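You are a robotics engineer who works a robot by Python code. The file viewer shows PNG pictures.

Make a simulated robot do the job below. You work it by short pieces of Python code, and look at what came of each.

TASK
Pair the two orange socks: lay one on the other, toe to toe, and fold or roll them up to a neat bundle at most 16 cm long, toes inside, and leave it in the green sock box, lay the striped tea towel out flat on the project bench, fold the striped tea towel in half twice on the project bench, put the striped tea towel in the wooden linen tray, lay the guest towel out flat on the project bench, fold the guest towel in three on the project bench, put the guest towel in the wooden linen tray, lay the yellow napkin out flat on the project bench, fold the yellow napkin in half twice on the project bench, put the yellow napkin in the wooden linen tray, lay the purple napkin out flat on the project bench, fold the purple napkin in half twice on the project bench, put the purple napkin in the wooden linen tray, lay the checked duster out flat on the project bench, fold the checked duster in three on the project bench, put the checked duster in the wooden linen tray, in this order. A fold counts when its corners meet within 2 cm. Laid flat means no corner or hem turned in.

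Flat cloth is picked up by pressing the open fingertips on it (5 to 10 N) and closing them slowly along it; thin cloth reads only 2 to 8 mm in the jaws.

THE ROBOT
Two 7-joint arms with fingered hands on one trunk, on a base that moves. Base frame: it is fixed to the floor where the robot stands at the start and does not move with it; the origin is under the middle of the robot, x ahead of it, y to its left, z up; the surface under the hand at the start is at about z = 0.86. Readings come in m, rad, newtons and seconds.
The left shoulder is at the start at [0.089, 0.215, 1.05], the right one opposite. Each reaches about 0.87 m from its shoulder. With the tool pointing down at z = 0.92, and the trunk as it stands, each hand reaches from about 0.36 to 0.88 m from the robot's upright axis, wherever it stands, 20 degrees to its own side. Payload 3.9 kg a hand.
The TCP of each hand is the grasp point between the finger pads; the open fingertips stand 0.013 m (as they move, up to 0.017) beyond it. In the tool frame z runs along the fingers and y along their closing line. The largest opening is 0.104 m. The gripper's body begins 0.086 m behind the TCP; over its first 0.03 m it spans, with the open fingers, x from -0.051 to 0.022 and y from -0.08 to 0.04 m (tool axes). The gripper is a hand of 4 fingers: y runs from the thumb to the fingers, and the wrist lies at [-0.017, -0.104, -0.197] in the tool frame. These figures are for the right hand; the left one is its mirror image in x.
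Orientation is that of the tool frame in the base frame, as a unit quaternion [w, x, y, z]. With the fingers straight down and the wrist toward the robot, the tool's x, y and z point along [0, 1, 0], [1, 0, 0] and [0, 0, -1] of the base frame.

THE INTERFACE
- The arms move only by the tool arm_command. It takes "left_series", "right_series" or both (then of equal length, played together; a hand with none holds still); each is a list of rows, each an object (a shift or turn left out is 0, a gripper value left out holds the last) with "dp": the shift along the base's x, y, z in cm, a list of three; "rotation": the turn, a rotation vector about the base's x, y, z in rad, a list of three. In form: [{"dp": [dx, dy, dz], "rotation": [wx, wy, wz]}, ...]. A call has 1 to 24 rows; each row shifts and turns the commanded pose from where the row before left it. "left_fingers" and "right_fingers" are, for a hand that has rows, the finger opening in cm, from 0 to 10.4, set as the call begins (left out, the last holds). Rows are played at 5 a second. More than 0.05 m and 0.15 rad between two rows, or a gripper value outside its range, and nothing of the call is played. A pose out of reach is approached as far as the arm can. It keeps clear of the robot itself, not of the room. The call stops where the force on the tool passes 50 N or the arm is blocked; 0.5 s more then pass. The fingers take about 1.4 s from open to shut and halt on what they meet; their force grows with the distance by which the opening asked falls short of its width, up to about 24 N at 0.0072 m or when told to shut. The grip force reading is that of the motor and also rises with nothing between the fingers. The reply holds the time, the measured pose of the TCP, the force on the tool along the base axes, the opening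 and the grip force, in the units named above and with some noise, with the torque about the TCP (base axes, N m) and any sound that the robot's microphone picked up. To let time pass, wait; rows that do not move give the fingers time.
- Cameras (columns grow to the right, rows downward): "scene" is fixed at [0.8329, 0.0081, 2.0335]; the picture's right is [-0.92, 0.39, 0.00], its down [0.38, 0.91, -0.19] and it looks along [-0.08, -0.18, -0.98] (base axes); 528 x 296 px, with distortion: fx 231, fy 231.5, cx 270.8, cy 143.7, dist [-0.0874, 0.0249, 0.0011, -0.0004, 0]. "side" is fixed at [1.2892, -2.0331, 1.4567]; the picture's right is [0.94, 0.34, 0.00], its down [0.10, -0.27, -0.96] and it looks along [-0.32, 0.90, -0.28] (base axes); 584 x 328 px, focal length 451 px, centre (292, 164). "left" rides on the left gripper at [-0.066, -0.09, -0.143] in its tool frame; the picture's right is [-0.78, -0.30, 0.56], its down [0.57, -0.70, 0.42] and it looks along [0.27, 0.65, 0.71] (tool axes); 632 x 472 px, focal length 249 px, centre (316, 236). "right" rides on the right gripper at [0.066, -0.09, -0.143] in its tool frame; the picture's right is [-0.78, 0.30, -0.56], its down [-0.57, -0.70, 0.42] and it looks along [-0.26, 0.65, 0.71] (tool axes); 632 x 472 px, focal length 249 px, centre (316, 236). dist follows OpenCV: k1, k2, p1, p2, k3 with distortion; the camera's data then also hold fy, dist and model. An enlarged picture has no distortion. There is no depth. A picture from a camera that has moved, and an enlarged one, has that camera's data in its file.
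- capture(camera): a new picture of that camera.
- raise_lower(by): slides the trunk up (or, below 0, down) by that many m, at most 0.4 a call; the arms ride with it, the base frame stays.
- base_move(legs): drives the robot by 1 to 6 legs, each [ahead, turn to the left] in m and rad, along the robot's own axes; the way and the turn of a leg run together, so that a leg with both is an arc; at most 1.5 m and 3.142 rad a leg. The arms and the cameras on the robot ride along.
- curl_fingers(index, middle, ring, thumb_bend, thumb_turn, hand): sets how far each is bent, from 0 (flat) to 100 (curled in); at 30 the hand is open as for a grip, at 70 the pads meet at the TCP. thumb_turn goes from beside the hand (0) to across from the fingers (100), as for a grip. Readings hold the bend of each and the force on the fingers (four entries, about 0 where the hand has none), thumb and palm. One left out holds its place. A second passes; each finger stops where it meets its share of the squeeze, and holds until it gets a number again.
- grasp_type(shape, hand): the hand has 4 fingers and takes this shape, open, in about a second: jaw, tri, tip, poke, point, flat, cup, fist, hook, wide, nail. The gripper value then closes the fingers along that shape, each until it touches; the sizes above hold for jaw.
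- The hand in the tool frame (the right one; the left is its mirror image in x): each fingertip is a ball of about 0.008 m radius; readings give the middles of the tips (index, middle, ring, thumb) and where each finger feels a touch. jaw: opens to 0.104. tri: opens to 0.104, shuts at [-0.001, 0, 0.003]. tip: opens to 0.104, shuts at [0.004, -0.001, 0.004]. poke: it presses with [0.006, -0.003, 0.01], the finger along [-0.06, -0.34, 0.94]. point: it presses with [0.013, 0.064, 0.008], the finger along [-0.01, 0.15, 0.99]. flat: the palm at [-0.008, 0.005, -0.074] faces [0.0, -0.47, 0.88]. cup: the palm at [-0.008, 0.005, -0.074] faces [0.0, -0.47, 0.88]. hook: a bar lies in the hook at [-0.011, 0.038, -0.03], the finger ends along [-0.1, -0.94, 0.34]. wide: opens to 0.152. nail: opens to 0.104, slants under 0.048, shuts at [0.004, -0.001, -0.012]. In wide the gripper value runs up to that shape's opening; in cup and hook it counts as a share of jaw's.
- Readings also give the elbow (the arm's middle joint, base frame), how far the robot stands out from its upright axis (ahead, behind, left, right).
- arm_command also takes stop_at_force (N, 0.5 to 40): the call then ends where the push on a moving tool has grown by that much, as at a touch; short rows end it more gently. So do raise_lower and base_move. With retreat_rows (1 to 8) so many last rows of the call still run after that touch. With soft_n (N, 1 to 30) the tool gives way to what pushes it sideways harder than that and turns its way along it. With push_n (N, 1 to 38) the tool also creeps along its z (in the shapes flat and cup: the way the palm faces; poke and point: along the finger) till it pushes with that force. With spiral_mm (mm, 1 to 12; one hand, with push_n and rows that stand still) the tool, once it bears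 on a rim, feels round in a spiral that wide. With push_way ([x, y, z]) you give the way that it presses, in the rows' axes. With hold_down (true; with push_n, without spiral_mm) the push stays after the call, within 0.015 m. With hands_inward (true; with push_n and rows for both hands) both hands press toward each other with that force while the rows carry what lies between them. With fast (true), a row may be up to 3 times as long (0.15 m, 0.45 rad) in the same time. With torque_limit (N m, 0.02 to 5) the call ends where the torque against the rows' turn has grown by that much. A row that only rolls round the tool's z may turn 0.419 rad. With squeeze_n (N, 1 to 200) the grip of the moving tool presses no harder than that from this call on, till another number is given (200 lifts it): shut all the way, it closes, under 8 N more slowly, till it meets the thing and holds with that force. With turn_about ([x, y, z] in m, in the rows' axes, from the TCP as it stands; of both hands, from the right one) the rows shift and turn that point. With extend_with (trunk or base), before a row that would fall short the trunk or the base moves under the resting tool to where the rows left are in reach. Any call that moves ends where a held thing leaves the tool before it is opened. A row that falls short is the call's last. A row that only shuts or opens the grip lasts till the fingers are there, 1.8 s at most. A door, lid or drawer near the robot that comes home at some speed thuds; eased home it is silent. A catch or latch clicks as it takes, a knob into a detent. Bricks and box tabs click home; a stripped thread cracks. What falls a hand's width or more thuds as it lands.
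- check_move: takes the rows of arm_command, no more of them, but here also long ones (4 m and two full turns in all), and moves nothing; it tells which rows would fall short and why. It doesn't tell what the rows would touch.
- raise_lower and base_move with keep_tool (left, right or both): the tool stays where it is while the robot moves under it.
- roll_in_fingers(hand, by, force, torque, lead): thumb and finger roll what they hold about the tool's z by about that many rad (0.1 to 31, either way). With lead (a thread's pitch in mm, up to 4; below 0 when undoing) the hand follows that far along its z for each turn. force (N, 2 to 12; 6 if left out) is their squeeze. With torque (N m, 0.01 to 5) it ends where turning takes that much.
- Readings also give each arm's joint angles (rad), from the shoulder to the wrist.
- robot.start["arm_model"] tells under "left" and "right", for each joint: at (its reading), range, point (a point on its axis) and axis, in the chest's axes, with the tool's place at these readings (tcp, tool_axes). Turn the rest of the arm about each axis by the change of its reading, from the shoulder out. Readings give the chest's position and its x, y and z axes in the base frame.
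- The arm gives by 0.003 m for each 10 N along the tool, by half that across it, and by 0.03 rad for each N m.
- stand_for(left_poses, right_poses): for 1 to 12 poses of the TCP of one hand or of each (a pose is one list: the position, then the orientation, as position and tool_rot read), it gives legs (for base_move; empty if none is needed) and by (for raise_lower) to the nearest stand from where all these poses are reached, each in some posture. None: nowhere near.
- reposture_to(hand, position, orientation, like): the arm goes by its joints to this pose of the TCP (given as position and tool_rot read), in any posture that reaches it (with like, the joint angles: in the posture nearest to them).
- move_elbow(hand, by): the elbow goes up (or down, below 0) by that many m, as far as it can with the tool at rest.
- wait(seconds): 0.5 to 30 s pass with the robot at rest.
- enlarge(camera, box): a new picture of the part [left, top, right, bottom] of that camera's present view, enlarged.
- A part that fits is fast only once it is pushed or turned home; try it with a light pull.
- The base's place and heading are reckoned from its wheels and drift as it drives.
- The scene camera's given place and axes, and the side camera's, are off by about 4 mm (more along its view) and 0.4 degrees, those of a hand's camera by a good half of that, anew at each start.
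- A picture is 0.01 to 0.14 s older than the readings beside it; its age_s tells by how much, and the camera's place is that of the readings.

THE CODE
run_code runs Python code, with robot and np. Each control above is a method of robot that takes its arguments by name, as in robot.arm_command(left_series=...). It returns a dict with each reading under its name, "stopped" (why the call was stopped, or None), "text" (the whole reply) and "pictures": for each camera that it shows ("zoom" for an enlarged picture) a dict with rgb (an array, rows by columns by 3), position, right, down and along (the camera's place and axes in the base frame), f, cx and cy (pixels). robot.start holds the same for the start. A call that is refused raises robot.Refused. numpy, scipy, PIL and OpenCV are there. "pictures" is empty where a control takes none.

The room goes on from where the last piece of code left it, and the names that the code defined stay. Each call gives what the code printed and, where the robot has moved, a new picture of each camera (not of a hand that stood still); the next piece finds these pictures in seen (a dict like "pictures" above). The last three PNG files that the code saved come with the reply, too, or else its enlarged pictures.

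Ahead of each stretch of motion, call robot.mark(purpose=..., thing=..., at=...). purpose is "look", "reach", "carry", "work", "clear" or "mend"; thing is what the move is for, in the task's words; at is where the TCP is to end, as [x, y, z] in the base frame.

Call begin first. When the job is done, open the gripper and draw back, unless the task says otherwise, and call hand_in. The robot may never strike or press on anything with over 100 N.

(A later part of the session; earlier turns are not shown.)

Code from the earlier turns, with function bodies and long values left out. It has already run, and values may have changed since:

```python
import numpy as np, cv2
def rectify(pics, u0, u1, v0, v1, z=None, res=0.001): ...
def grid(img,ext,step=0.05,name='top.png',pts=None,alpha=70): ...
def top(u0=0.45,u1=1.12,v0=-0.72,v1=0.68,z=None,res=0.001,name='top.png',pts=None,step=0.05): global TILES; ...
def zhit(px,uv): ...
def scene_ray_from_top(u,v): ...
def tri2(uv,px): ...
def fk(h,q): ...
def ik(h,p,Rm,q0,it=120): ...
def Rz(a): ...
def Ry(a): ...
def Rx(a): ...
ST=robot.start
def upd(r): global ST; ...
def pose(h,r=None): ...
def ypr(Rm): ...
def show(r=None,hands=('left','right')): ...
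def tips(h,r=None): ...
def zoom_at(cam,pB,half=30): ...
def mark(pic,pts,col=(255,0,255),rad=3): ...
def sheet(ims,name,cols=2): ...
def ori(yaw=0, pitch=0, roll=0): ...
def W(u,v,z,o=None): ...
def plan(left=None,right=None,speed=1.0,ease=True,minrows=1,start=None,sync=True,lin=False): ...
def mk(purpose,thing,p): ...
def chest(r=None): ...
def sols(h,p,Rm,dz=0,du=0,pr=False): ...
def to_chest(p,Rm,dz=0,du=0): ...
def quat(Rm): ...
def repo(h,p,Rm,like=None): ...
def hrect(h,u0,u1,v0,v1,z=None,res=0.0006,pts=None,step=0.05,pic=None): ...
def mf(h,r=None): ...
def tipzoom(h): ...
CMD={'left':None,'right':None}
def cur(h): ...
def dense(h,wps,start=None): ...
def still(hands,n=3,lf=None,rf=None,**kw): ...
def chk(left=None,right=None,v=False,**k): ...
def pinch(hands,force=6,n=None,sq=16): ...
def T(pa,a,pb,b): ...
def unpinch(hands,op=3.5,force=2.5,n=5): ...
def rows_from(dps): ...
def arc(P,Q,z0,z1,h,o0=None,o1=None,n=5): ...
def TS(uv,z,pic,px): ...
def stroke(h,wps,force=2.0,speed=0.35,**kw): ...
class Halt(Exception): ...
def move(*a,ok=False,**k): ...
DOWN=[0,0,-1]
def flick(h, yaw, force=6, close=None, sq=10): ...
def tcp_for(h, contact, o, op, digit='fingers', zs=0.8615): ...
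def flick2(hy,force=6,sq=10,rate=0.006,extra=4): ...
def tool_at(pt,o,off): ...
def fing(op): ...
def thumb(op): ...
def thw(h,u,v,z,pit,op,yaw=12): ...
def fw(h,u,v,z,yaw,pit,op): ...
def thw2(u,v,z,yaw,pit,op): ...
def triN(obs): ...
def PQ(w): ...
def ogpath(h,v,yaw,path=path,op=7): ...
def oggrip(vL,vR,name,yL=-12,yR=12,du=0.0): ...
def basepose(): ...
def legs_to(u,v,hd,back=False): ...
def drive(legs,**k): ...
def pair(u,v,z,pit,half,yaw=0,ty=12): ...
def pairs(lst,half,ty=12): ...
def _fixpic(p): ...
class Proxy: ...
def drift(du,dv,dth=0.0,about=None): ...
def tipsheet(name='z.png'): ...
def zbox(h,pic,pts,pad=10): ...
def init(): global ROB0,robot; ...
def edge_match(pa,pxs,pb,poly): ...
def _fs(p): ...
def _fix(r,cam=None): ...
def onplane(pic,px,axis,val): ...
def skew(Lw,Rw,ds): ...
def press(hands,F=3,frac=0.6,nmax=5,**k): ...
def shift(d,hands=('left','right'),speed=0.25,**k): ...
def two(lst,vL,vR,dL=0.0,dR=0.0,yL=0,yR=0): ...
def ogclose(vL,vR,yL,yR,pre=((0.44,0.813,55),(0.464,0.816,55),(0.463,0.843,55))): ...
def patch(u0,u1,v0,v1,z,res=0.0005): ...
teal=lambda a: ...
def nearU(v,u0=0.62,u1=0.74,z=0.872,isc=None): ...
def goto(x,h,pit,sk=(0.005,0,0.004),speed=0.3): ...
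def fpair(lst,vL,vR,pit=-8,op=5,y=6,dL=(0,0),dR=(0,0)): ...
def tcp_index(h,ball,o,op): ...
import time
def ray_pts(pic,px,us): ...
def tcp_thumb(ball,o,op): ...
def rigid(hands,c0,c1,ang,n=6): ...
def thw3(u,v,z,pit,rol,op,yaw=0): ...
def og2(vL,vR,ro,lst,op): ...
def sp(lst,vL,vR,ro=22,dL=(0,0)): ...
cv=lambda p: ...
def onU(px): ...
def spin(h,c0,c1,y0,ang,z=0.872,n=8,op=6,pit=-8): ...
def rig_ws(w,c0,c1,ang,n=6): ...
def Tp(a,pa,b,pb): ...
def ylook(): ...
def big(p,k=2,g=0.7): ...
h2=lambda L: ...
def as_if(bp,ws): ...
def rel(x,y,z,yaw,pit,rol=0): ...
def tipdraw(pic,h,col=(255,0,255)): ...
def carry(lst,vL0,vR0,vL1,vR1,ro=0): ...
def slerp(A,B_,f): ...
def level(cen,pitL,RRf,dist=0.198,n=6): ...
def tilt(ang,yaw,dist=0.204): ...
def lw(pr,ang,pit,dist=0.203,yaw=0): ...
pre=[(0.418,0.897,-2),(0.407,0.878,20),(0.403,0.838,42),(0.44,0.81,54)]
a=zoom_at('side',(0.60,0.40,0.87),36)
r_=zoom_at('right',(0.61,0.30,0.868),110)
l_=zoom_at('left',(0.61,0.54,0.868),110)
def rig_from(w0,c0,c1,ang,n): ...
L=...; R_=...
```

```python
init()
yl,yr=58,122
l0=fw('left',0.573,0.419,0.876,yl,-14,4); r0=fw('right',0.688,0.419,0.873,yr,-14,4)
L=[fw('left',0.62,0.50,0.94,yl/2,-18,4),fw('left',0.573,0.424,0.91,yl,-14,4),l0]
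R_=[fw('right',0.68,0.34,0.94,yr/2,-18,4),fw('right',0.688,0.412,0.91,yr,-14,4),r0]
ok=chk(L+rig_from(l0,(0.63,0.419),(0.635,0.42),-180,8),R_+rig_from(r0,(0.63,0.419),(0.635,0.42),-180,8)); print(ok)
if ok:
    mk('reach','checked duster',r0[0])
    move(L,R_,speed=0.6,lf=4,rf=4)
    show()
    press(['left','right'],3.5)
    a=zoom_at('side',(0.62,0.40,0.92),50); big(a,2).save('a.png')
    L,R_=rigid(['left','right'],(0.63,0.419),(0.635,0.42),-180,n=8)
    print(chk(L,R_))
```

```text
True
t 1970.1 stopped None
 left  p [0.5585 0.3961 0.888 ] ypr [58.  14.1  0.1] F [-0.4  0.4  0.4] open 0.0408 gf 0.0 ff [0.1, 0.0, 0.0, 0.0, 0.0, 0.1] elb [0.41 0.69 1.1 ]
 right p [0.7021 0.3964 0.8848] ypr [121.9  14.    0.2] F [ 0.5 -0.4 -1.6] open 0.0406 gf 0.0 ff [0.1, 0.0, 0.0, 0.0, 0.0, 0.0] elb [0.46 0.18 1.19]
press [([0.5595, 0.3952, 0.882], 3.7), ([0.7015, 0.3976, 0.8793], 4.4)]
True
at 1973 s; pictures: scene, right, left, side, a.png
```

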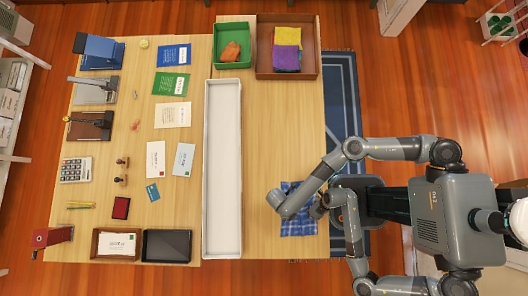

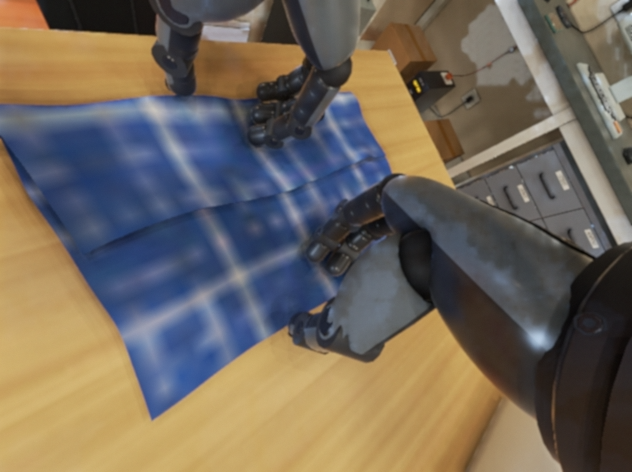

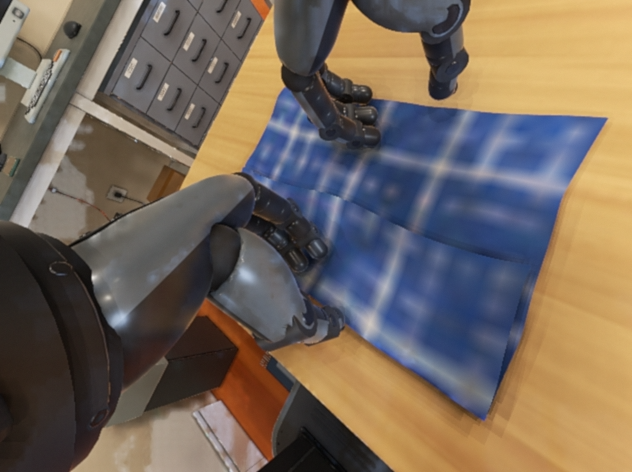

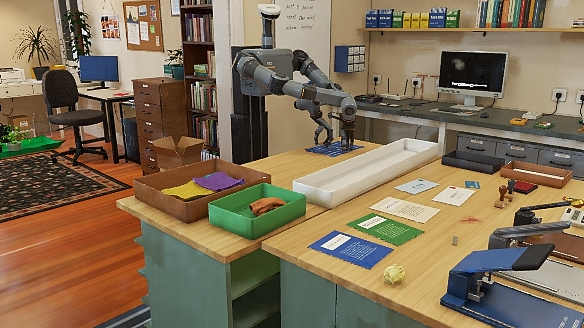

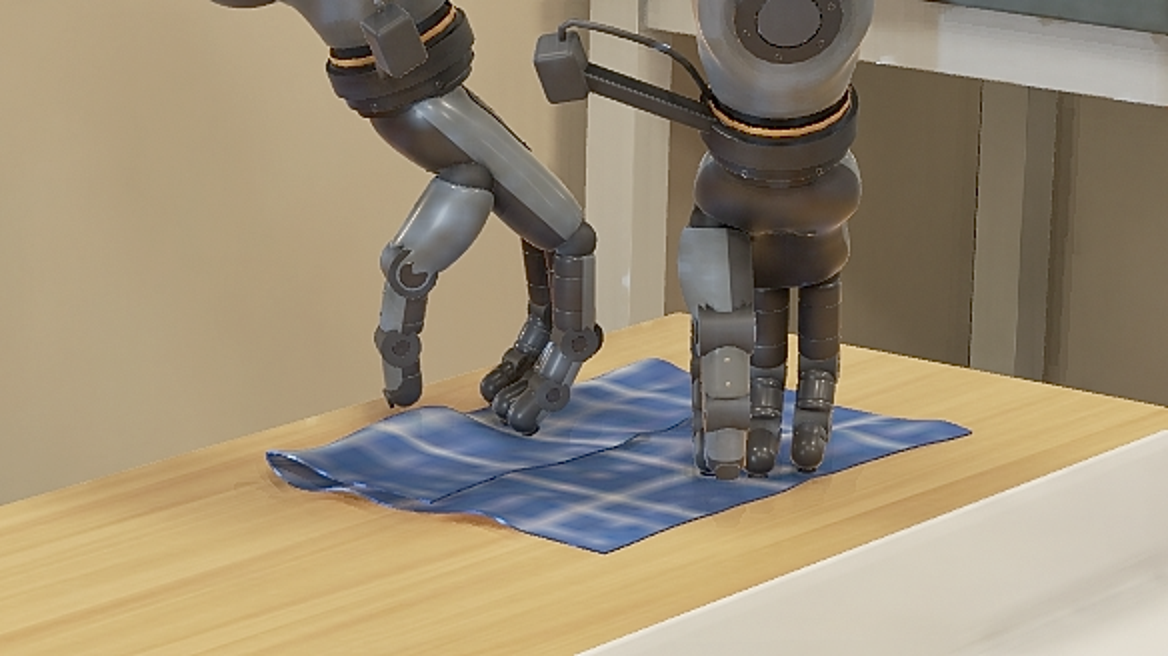

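```python
init()
L,R_=rigid(['left','right'],(0.63,0.419),(0.635,0.42),-180,n=12)
mk('work','checked duster',R_[-1][0])
move(L,R_,speed=0.9,push_n=3.5,push_way=DOWN)
CMD['left']=CMD['right']=None
show()
top(0.44,0.80,0.22,0.62,z=0.866,res=0.0005)
a=zoom_at('side',(0.62,0.40,0.88),45); big(a,2).save('a.png')
```

```text
t 1979.6 stopped None
 left  p [0.704  0.4444 0.8802] ypr [-121.9   13.9    0.3] F [0.2 1.1 2.7] open 0.041 gf 0.0 ff [0.0, 0.1, 0.0, 0.0, 0.1, 0.1] elb [0.46 0.66 1.19]
 right p [0.5647 0.4402 0.879 ] ypr [-58.2  13.8   0.5] F [ 0.2 -0.5  2.8] open 0.0416 gf 0.1 ff [0.1, 0.0, 0.1, 0.0, 0.0, 0.1] elb [0.39 0.15 1.07]
at 1980 s; pictures: scene, right, left, side, top.png, a.png
```

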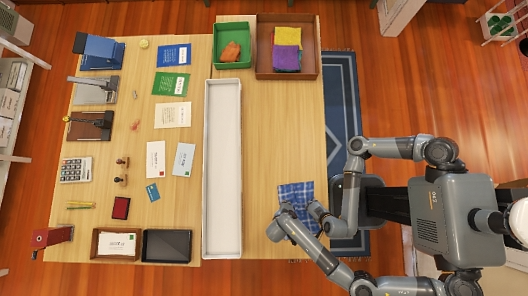

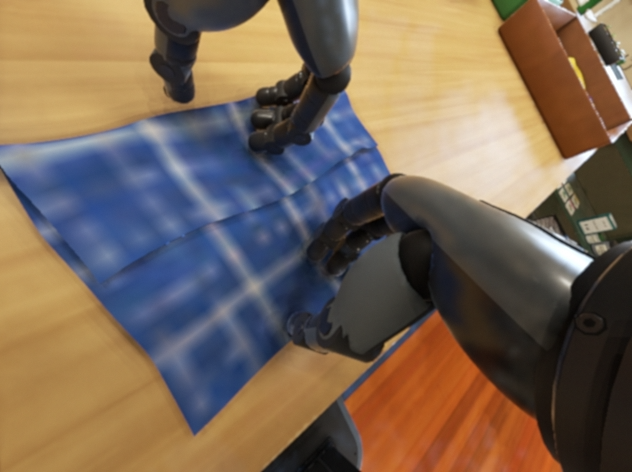

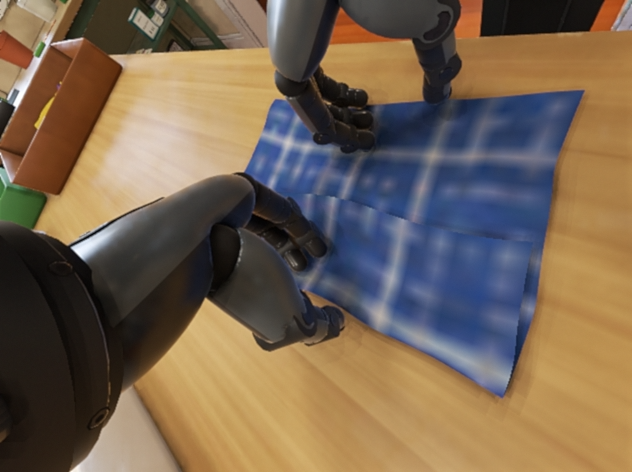

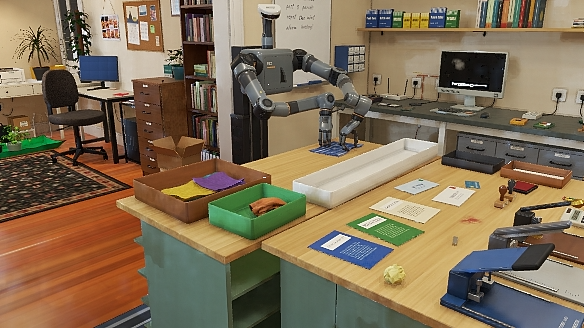

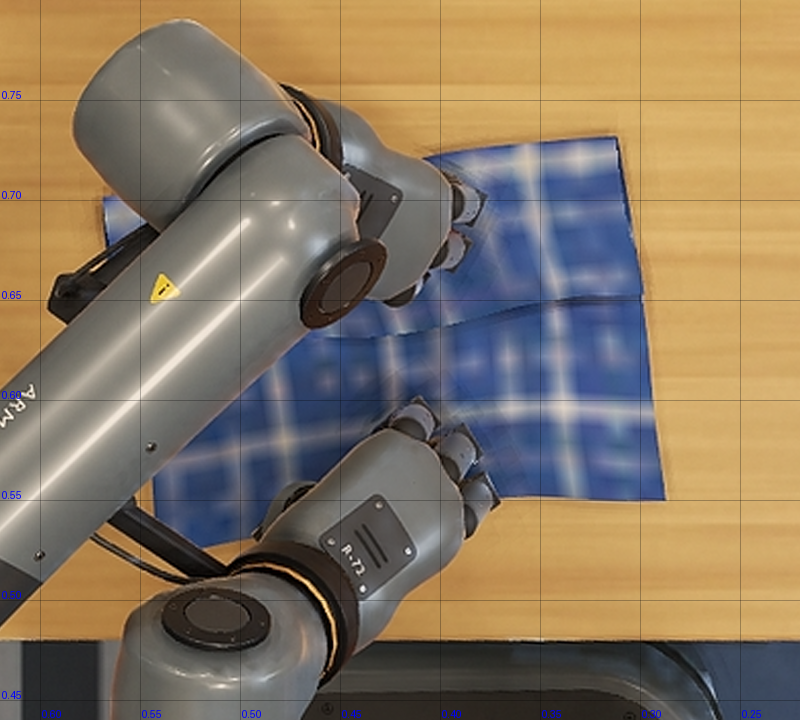

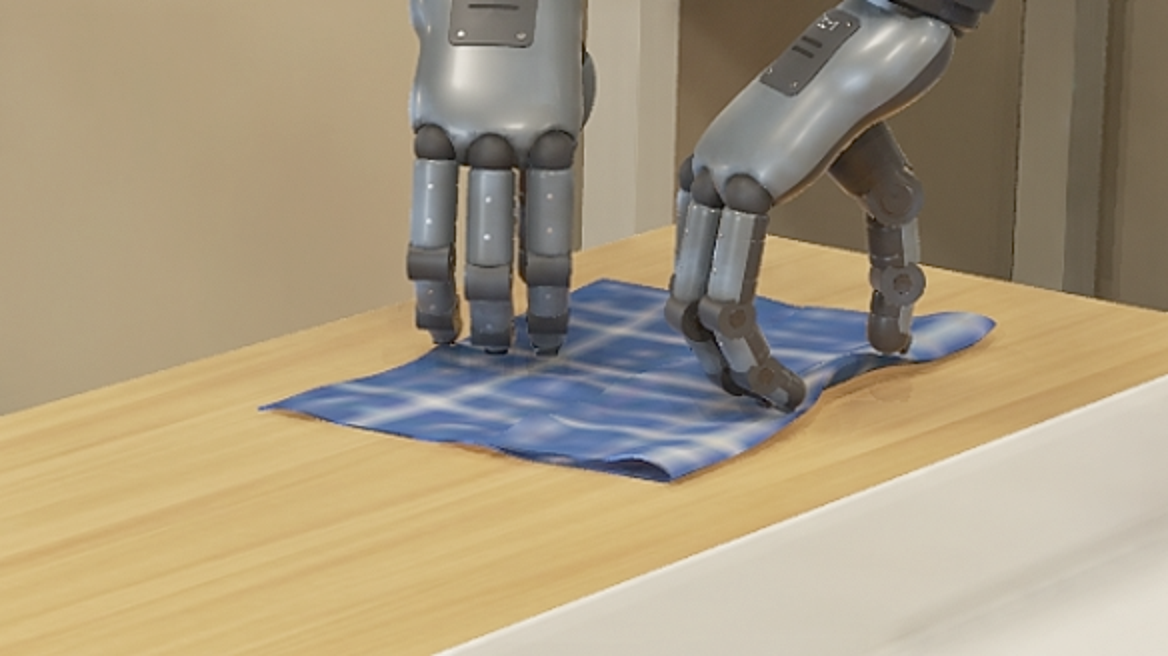

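```python
init()
pl,Rl=pose('left'); pr,Rr=pose('right')
Lw=[W(pl[0],pl[1],pl[2]+0.03,Rl),fw('left',0.635,0.49,0.92,-55,-11,5),fw('left',0.575,0.512,0.895,-2,-8,6),fw('left',0.573,0.512,0.873,0,-8,6)]
Rw=[W(pr[0],pr[1],pr[2]+0.03,Rr),fw('right',0.59,0.36,0.915,-18,-11,5),fw('right',0.594,0.328,0.895,10,-8,6),fw('right',0.593,0.328,0.873,12,-8,6)]
ok=chk(Lw,Rw); print(ok)
if ok:
    mk('work','checked duster',(0.463,0.32,0.878))
    move(Lw,Rw,speed=0.7,lf=6,rf=6)
    press(['left','right'],3.5)
    L,R_=rigid(['left','right'],(0.583,0.42),(0.498,0.418),-6,n=3)
    if chk(L,R_):
        move(L,R_,speed=0.3,push_n=3.5,push_way=DOWN)
    CMD['left']=CMD['right']=None
    show()
    top(0.40,0.76,0.22,0.62,z=0.864,res=0.0005)
    a=zoom_at('side',(0.55,0.40,0.87),40); big(a,2).save('a.png')
```

```text
True
press [([0.5351, 0.5106, 0.8778], 3.5), ([0.557, 0.3223, 0.8777], 3.1)]
t 1989.0 stopped None
 left  p [0.46   0.5143 0.8791] ypr [-5.5  8.2 -0.3] F [ 2.2 -0.1  4.7] open 0.0588 gf 0.1 ff [0.0, 0.0, 0.1, 0.0, 0.0, 0.0] elb [0.31 0.88 1.14]
 right p [0.4614 0.3237 0.8779] ypr [ 6.3  7.5 -0.3] F [ 0.8 -0.4  4.7] open 0.0592 gf 0.1 ff [0.0, 0.0, 0.1, 0.0, 0.0, 0.0] elb [ 0.29 -0.03  1.15]
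at 1989 s; pictures: scene, right, left, side, top.png, a.png
```

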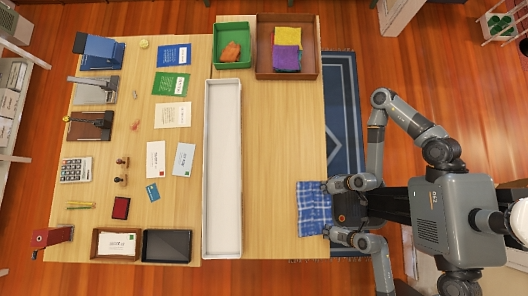

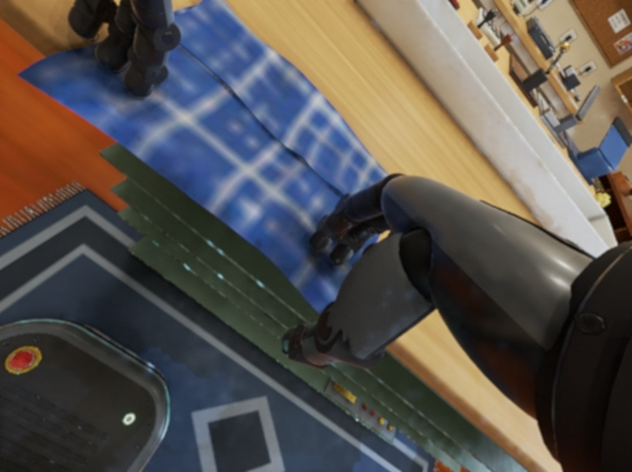

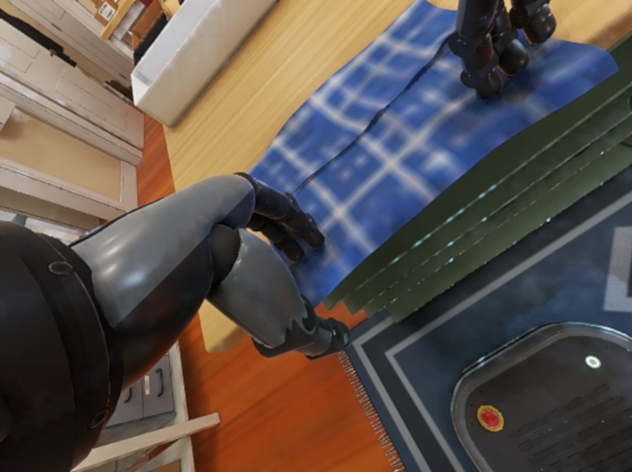

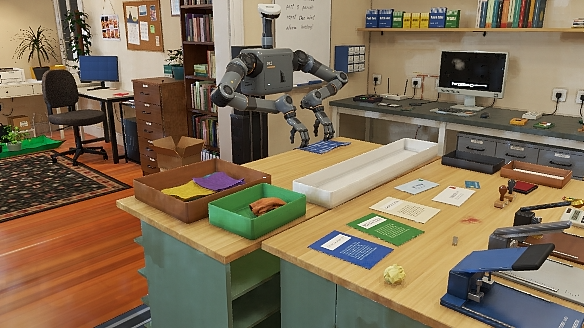

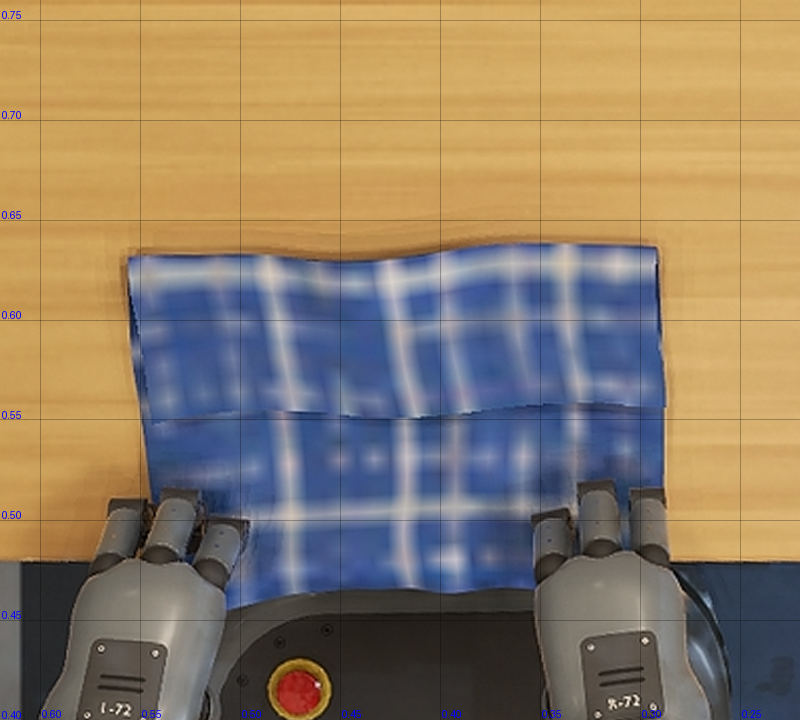

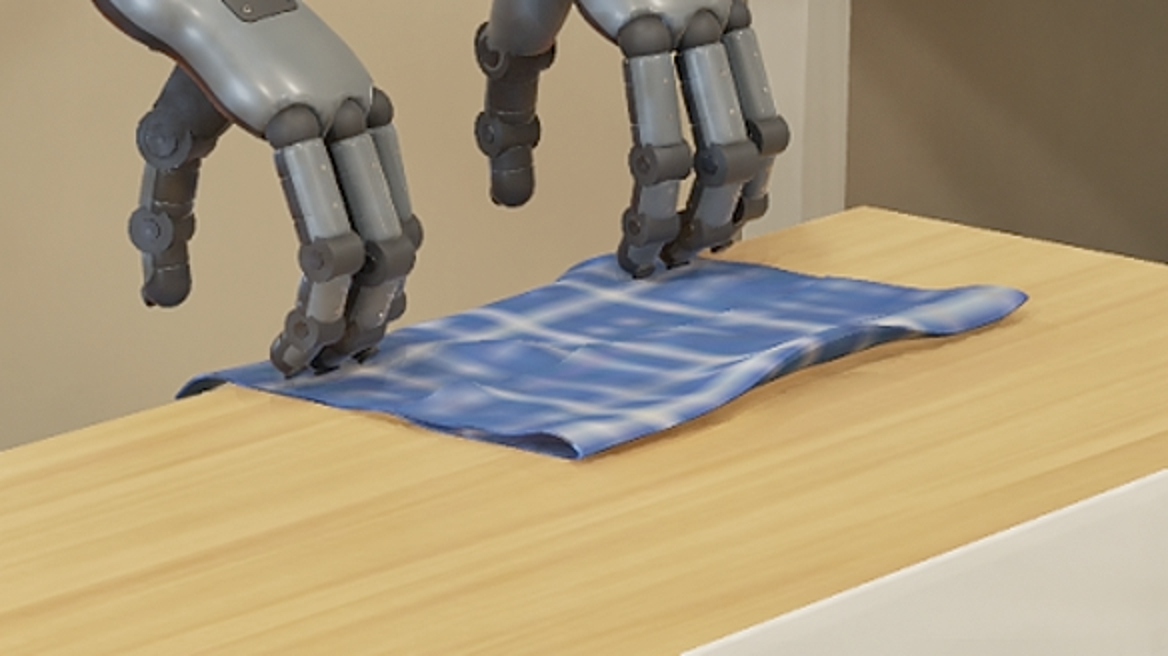

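```python
init()
print('R near',T(seen['left'],(618,70),a,(88,198.5)),'L near',onplane(seen['right'],(20,75),2,0.852))
vL,vR=0.524,0.302
L=ogpath('left',vL,0,pre,7); R_=ogpath('right',vR,0,pre,7)
L2,R2=og2(vL,vR,0,[(0.479,0.810),(0.479,0.822),(0.468,0.833),(0.467,0.843)],7)
ok=chk(L+L2,R_+R2); print(ok)
if ok:
    mk('reach','checked duster',R2[-1][0])
    move(L+L2,R_+R2,speed=0.5,lf=7,rf=7)
    show(); print(tips('left')[3],tips('right')[3])
    l_=zoom_at('left',(0.462,vL,0.86),110); r_=zoom_at('right',(0.462,vR,0.86),110)
    sheet([big(l_,1),big(r_,1)],'s.png')
    top(0.40,0.76,0.22,0.62,z=0.862,res=0.0005)
```

```text
R near (array([0.451, 0.289, 0.853]), np.float64(0.0003)) L near [0.451 0.548 0.852]
True
t 1994.2 stopped None
 left  p [0.4895 0.5237 0.8805] ypr [ -0.2 -54.5   0.2] F [-0.4 -0.1  0.5] open 0.0686 gf 0.2 ff [0.0, 0.0, 0.1, 0.0, 0.0, 0.0] elb [0.28 0.84 1.07]
 right p [0.4897 0.3003 0.8795] ypr [ -0.4 -53.8   0.2] F [ 1.5 -0.  -0.3] open 0.0692 gf 0.2 ff [0.1, 0.1, 0.0, 0.1, 0.0, 0.0] elb [ 0.24 -0.01  1.08]
[0.46653332 0.52398289 0.84318951] [0.4660236  0.30019587 0.84254331]
at 1994 s; pictures: scene, right, left, side, s.png, top.png
```

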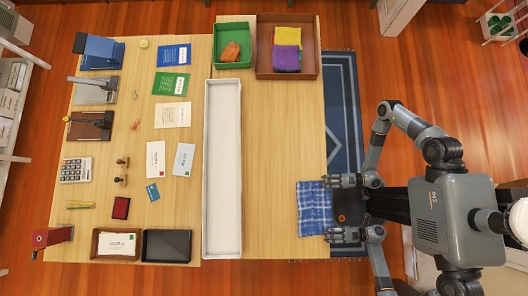

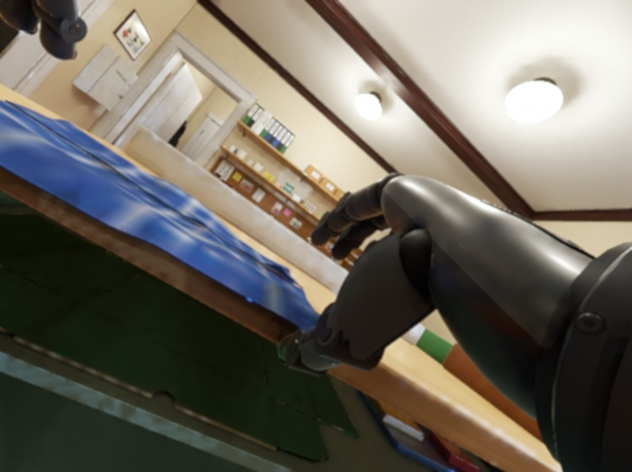

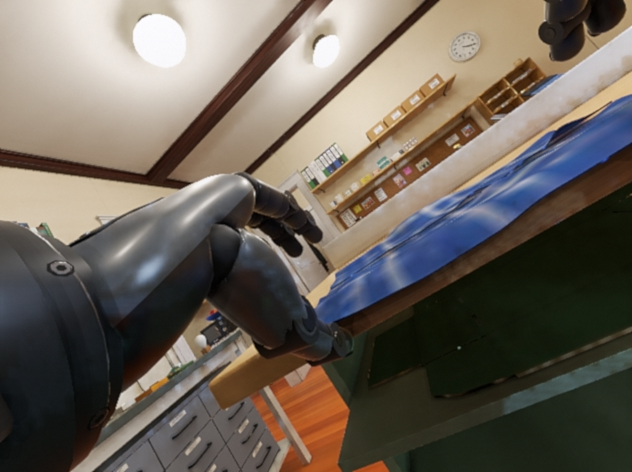

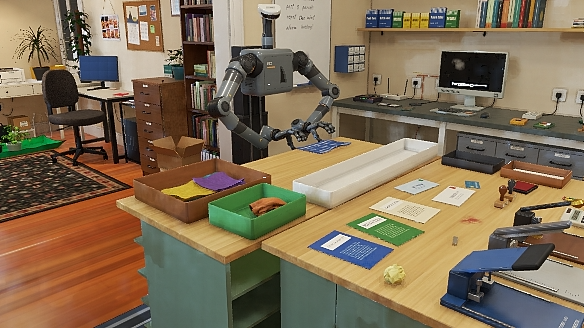

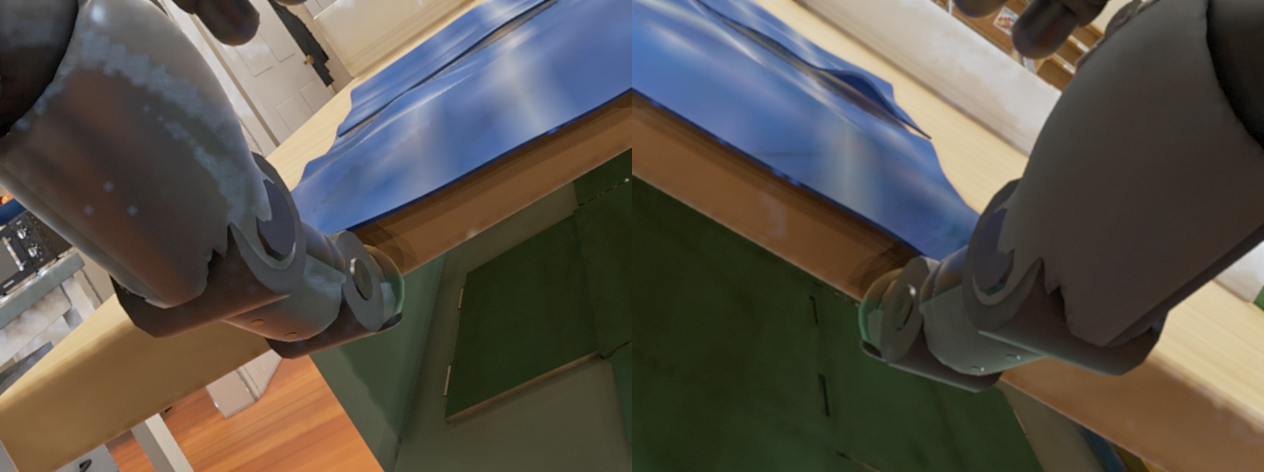

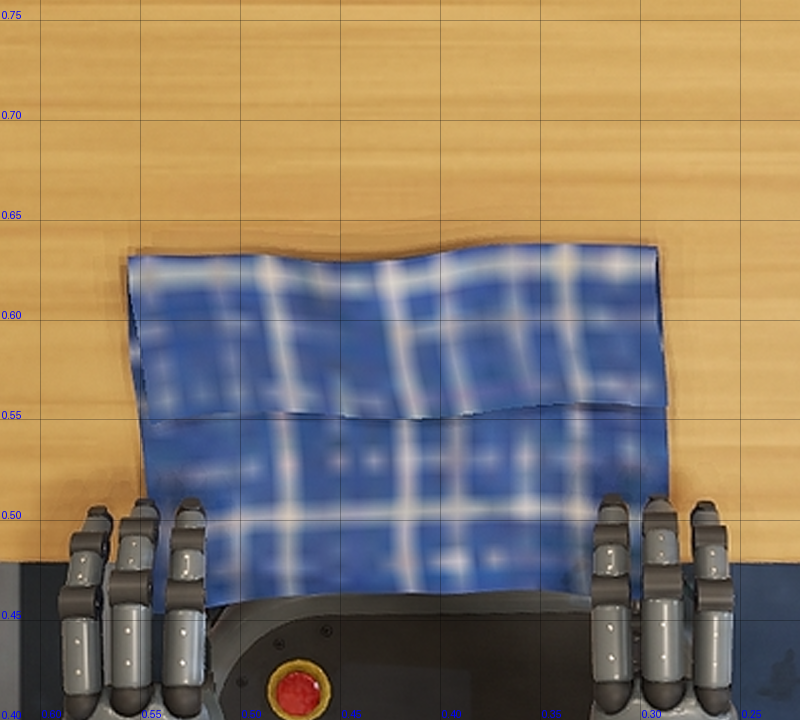

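```python
init()
vL,vR=0.528,0.304
L,R_=og2(vL,vR,0,[(0.466,0.859)],3.5)
move(L,R_,speed=0.3,lf=3.5,rf=3.5,minrows=3)
L,R_=og2(vL,vR,0,[(0.468,0.874)],0)
move(L,R_,speed=0.3,lf=0,rf=0,hold=6,minrows=3,squeeze_n=18)
if min(ST['left_gripper_force'],ST['right_gripper_force'])<15: still(['left','right'],3)
show()
l_=zoom_at('left',pose('left')[0],90); r_=zoom_at('right',pose('right')[0],90)
sheet([big(l_,1),big(r_,1)],'s.png')
f3=[(0.486,0.908,43),(0.510,0.926,26),(0.538,0.933,6),(0.566,0.927,-15),(0.590,0.914,-33),(0.604,0.903,-45)]
L=[W(u,vL+0.007*(i+1)/6,z,ori(0,p_)) for i,(u,z,p_) in enumerate(f3)]
R_=[W(u+0.003*(i+1)/6,vR+0.004*(i+1)/6,z,ori(0,p_)) for i,(u,z,p_) in enumerate(f3)]
ok=chk(L,R_); print(ok)
if ok:
    mk('work','checked duster',R_[-1][0])
    move(L,R_,speed=0.5)
    show()
    top(0.44,0.80,0.22,0.62,z=0.868,res=0.0005)
    a=zoom_at('side',(0.59,0.40,0.87),36); big(a,2).save('a.png')
```

```text
t 1997.5 stopped None
 left  p [0.4719 0.5279 0.8822] ypr [ -0.3 -54.6   0.5] F [-0.2 -0.2  1.5] open 0.0001 gf 18.1 ff [0.0, 0.0, 0.1, 0.0, 0.0, 0.1] elb [0.26 0.84 1.07]
 right p [0.4724 0.3043 0.8829] ypr [  0.1 -55.2   0.1] F [-0.4 -0.1 -0.1] open 0.0 gf 17.8 ff [0.0, 0.1, 0.0, 0.0, 0.0, 0.0] elb [ 0.23 -0.01  1.08]
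True
t 2003.8 stopped None
 left  p [0.6045 0.5353 0.9031] ypr [-0.5 45.1 -0.1] F [-0.7  0.1 -0.3] open 0.0001 gf 17.5 ff [0.1, 0.0, 0.0, 0.1, 0.1, 0.1] elb [0.42 0.79 1.18]
 right p [0.6071 0.3087 0.9038] ypr [ 0.4 44.7  0.5] F [-0.8  0.8 -0.5] open 0.0 gf 17.9 ff [0.1, 0.0, 0.0, 0.0, 0.0, 0.0] elb [0.41 0.07 1.16]
at 2004 s; pictures: scene, right, left, side, s.png, top.png, a.png
```

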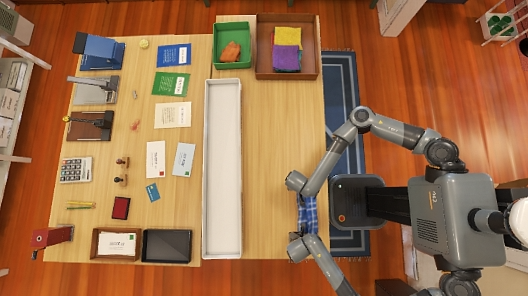

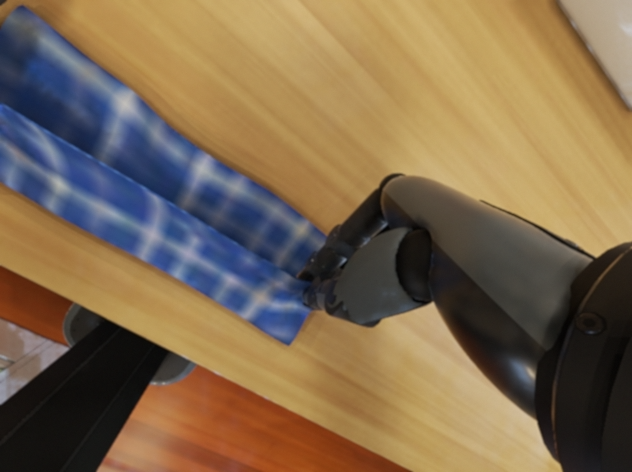

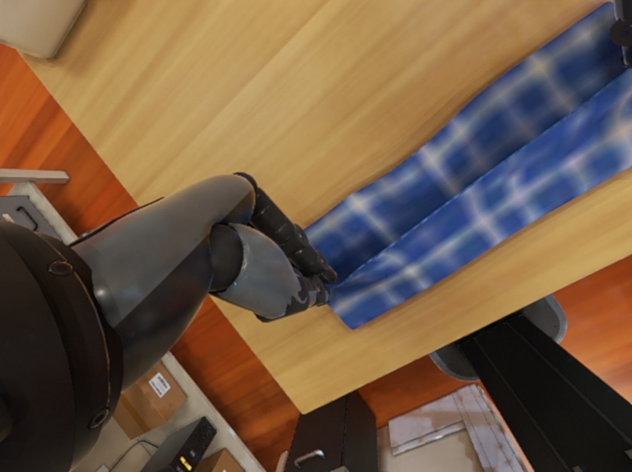

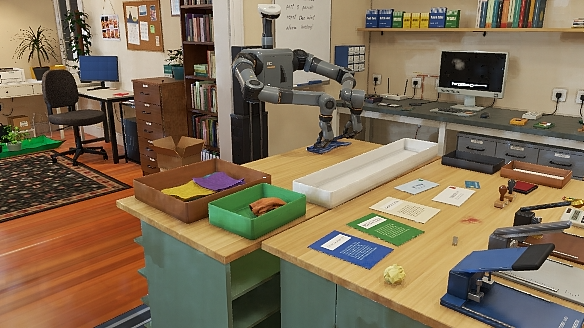

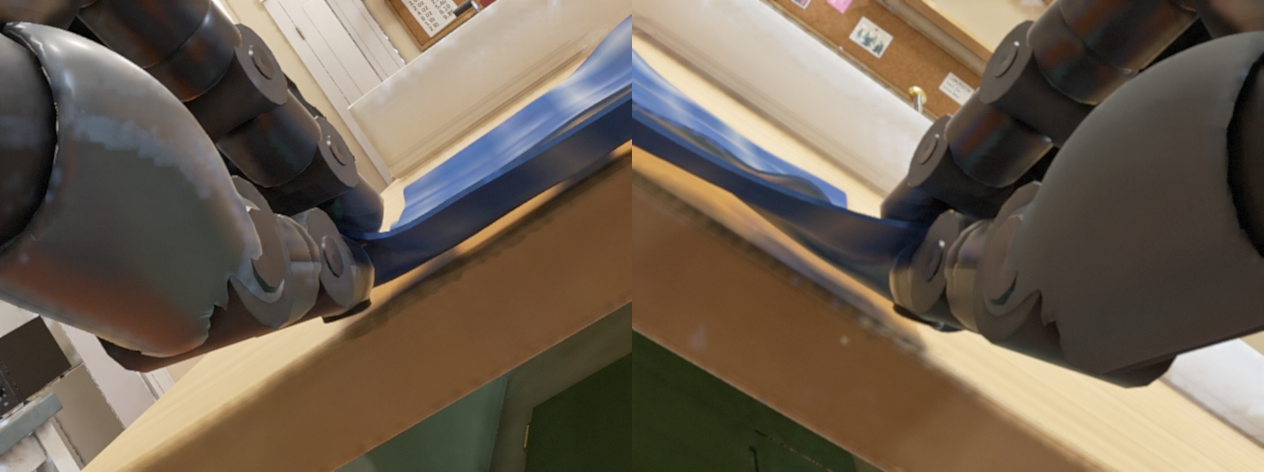

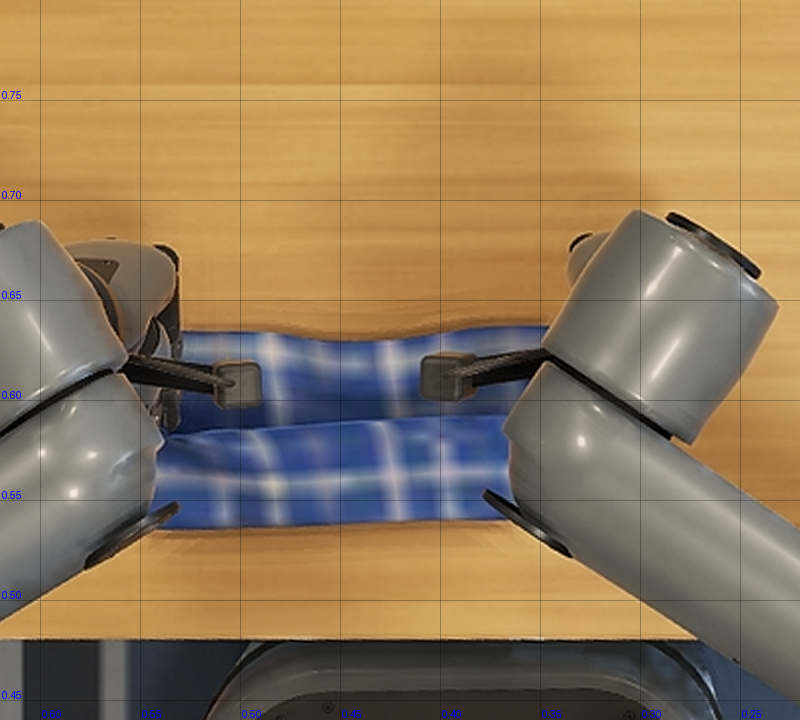

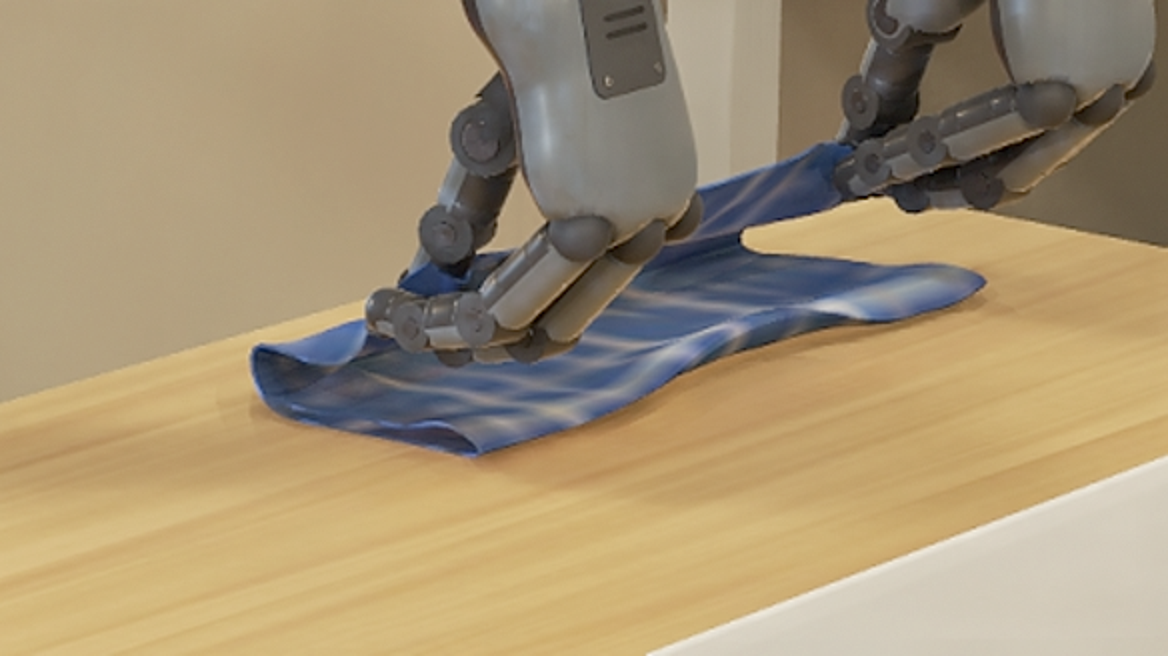

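```python
init()
L=[W(0.611,0.535,0.905,ori(0,-47))]; R_=[W(0.612,0.308,0.903,ori(0,-47))]
move(L,R_,speed=0.3)
mk('clear','checked duster',(0.665,0.308,0.955))
L=[W(0.612,0.535,0.914,ori(0,-47))]; R_=[W(0.613,0.308,0.911,ori(0,-47))]
move(L,R_,speed=0.3,lf=2.2,rf=2.2,minrows=2,hold=2)
L,R_=two([(0.635,0.916,-45),(0.655,0.925,-38),(0.665,0.96,-25)],0.535,0.308)
if chk(L,R_):
    move(L,R_,speed=0.5)
upd(robot.wait(seconds=1.0))
show()
top(0.44,0.80,0.22,0.62,z=0.872,res=0.0005)
a=zoom_at('side',(0.59,0.40,0.87),32); big(a,2).save('a.png')
r_=zoom_at('right',(0.60,0.30,0.872),110); l_=zoom_at('left',(0.60,0.54,0.872),110)
sheet([big(l_,1),big(r_,1)],'s.png')
```

```text
t 2008.8 stopped None
 left  p [0.6628 0.5342 0.9576] ypr [ 0.2 24.9  0.1] F [ 0.2 -0.3  0.6] open 0.0225 gf 0.0 ff [0.1, 0.0, 0.0, 0.0, 0.0, 0.0] elb [0.41 0.81 1.21]
 right p [0.6654 0.3079 0.96  ] ypr [ 0.1 24.5 -0.2] F [0.1 0.4 0.2] open 0.02 gf 0.1 ff [0.0, 0.0, 0.0, 0.0, 0.0, 0.0] elb [0.41 0.04 1.19]
at 2009 s; pictures: scene, right, left, side, top.png, a.png, s.png
```

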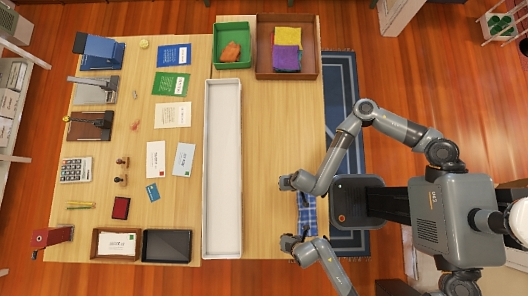

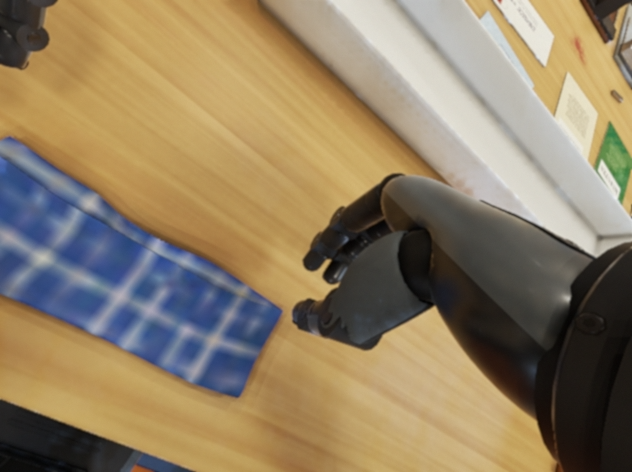

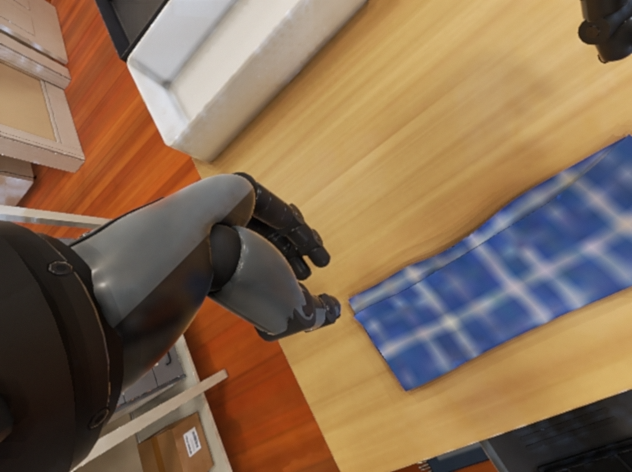

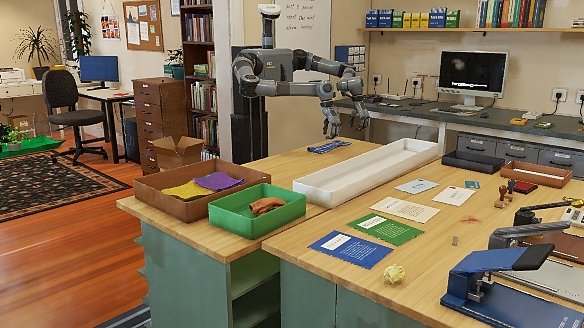

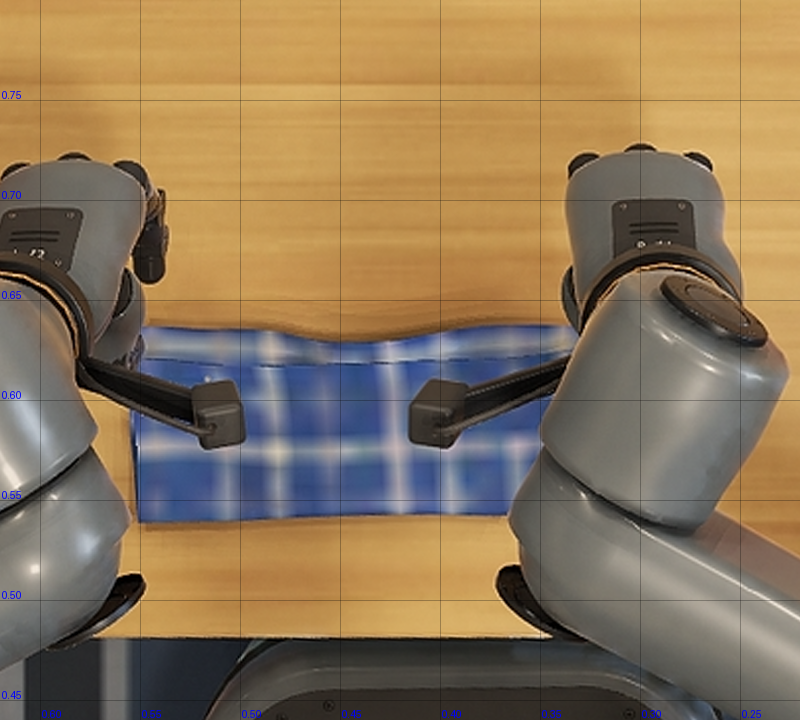

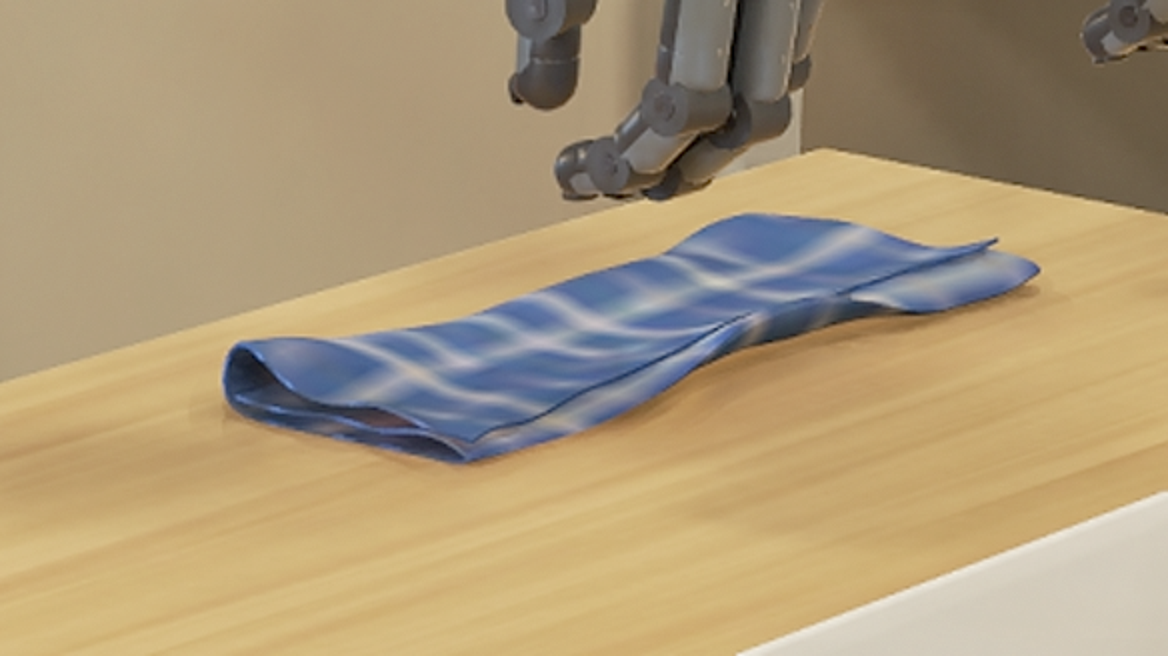

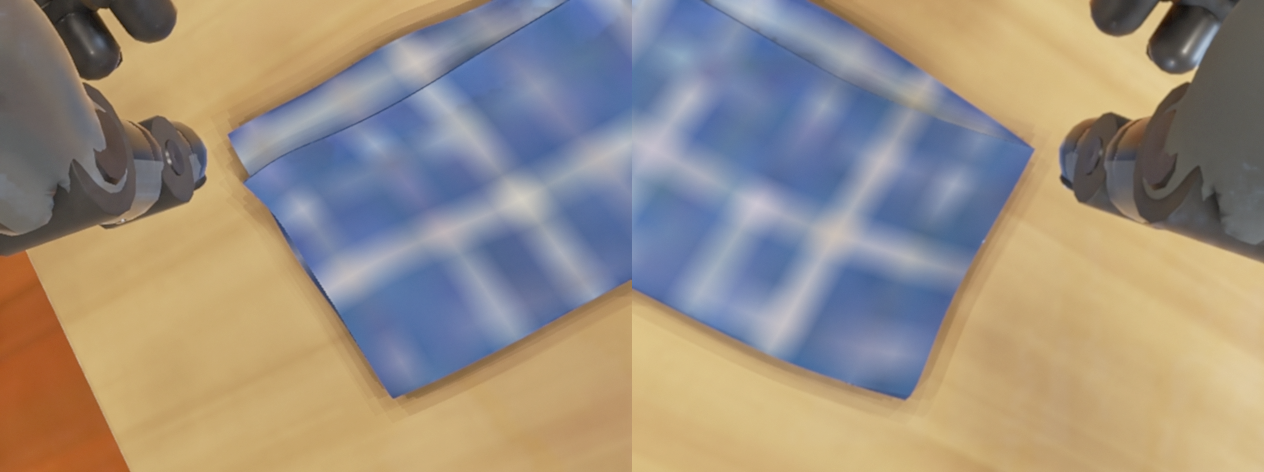

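```python
init()
Lt=T(l_,(245,181),a,(499,119.5)); Lc=T(l_,(229,135),a,(520,134))
Rt=T(r_,(1033-632,150),a,(236,221)); Rc=T(r_,(1032-632,151),a,(233,231))
print('L top',Lt,'L crease',Lc,np.linalg.norm(Lt[0]-Lc[0]))
print('R top',Rt,'R crease',Rc,np.linalg.norm(Rt[0]-Rc[0]))
print('R near',T(r_,(909-632,399),a,(116,174)),'L near',T(l_,(394,398),a,(372,108)))
a2=zoom_at('side',(0.59,0.30,0.87),14); big(a2,2).save('a.png')
a3=zoom_at('side',(0.60,0.53,0.87),14); big(a3,2).save('a3.png')
```

```text
L top (array([0.626, 0.548, 0.878]), np.float64(0.0043)) L crease (array([0.642, 0.546, 0.872]), np.float64(0.0037)) 0.017204650534085267
R top (array([0.638, 0.289, 0.871]), np.float64(0.0025)) R crease (array([0.637, 0.288, 0.865]), np.float64(0.0025)) 0.006164414002968982
R near (array([0.555, 0.286, 0.883]), np.float64(0.0026)) L near (array([0.542, 0.543, 0.871]), np.float64(0.0123))
at 2009 s; pictures: a.png, a3.png
```

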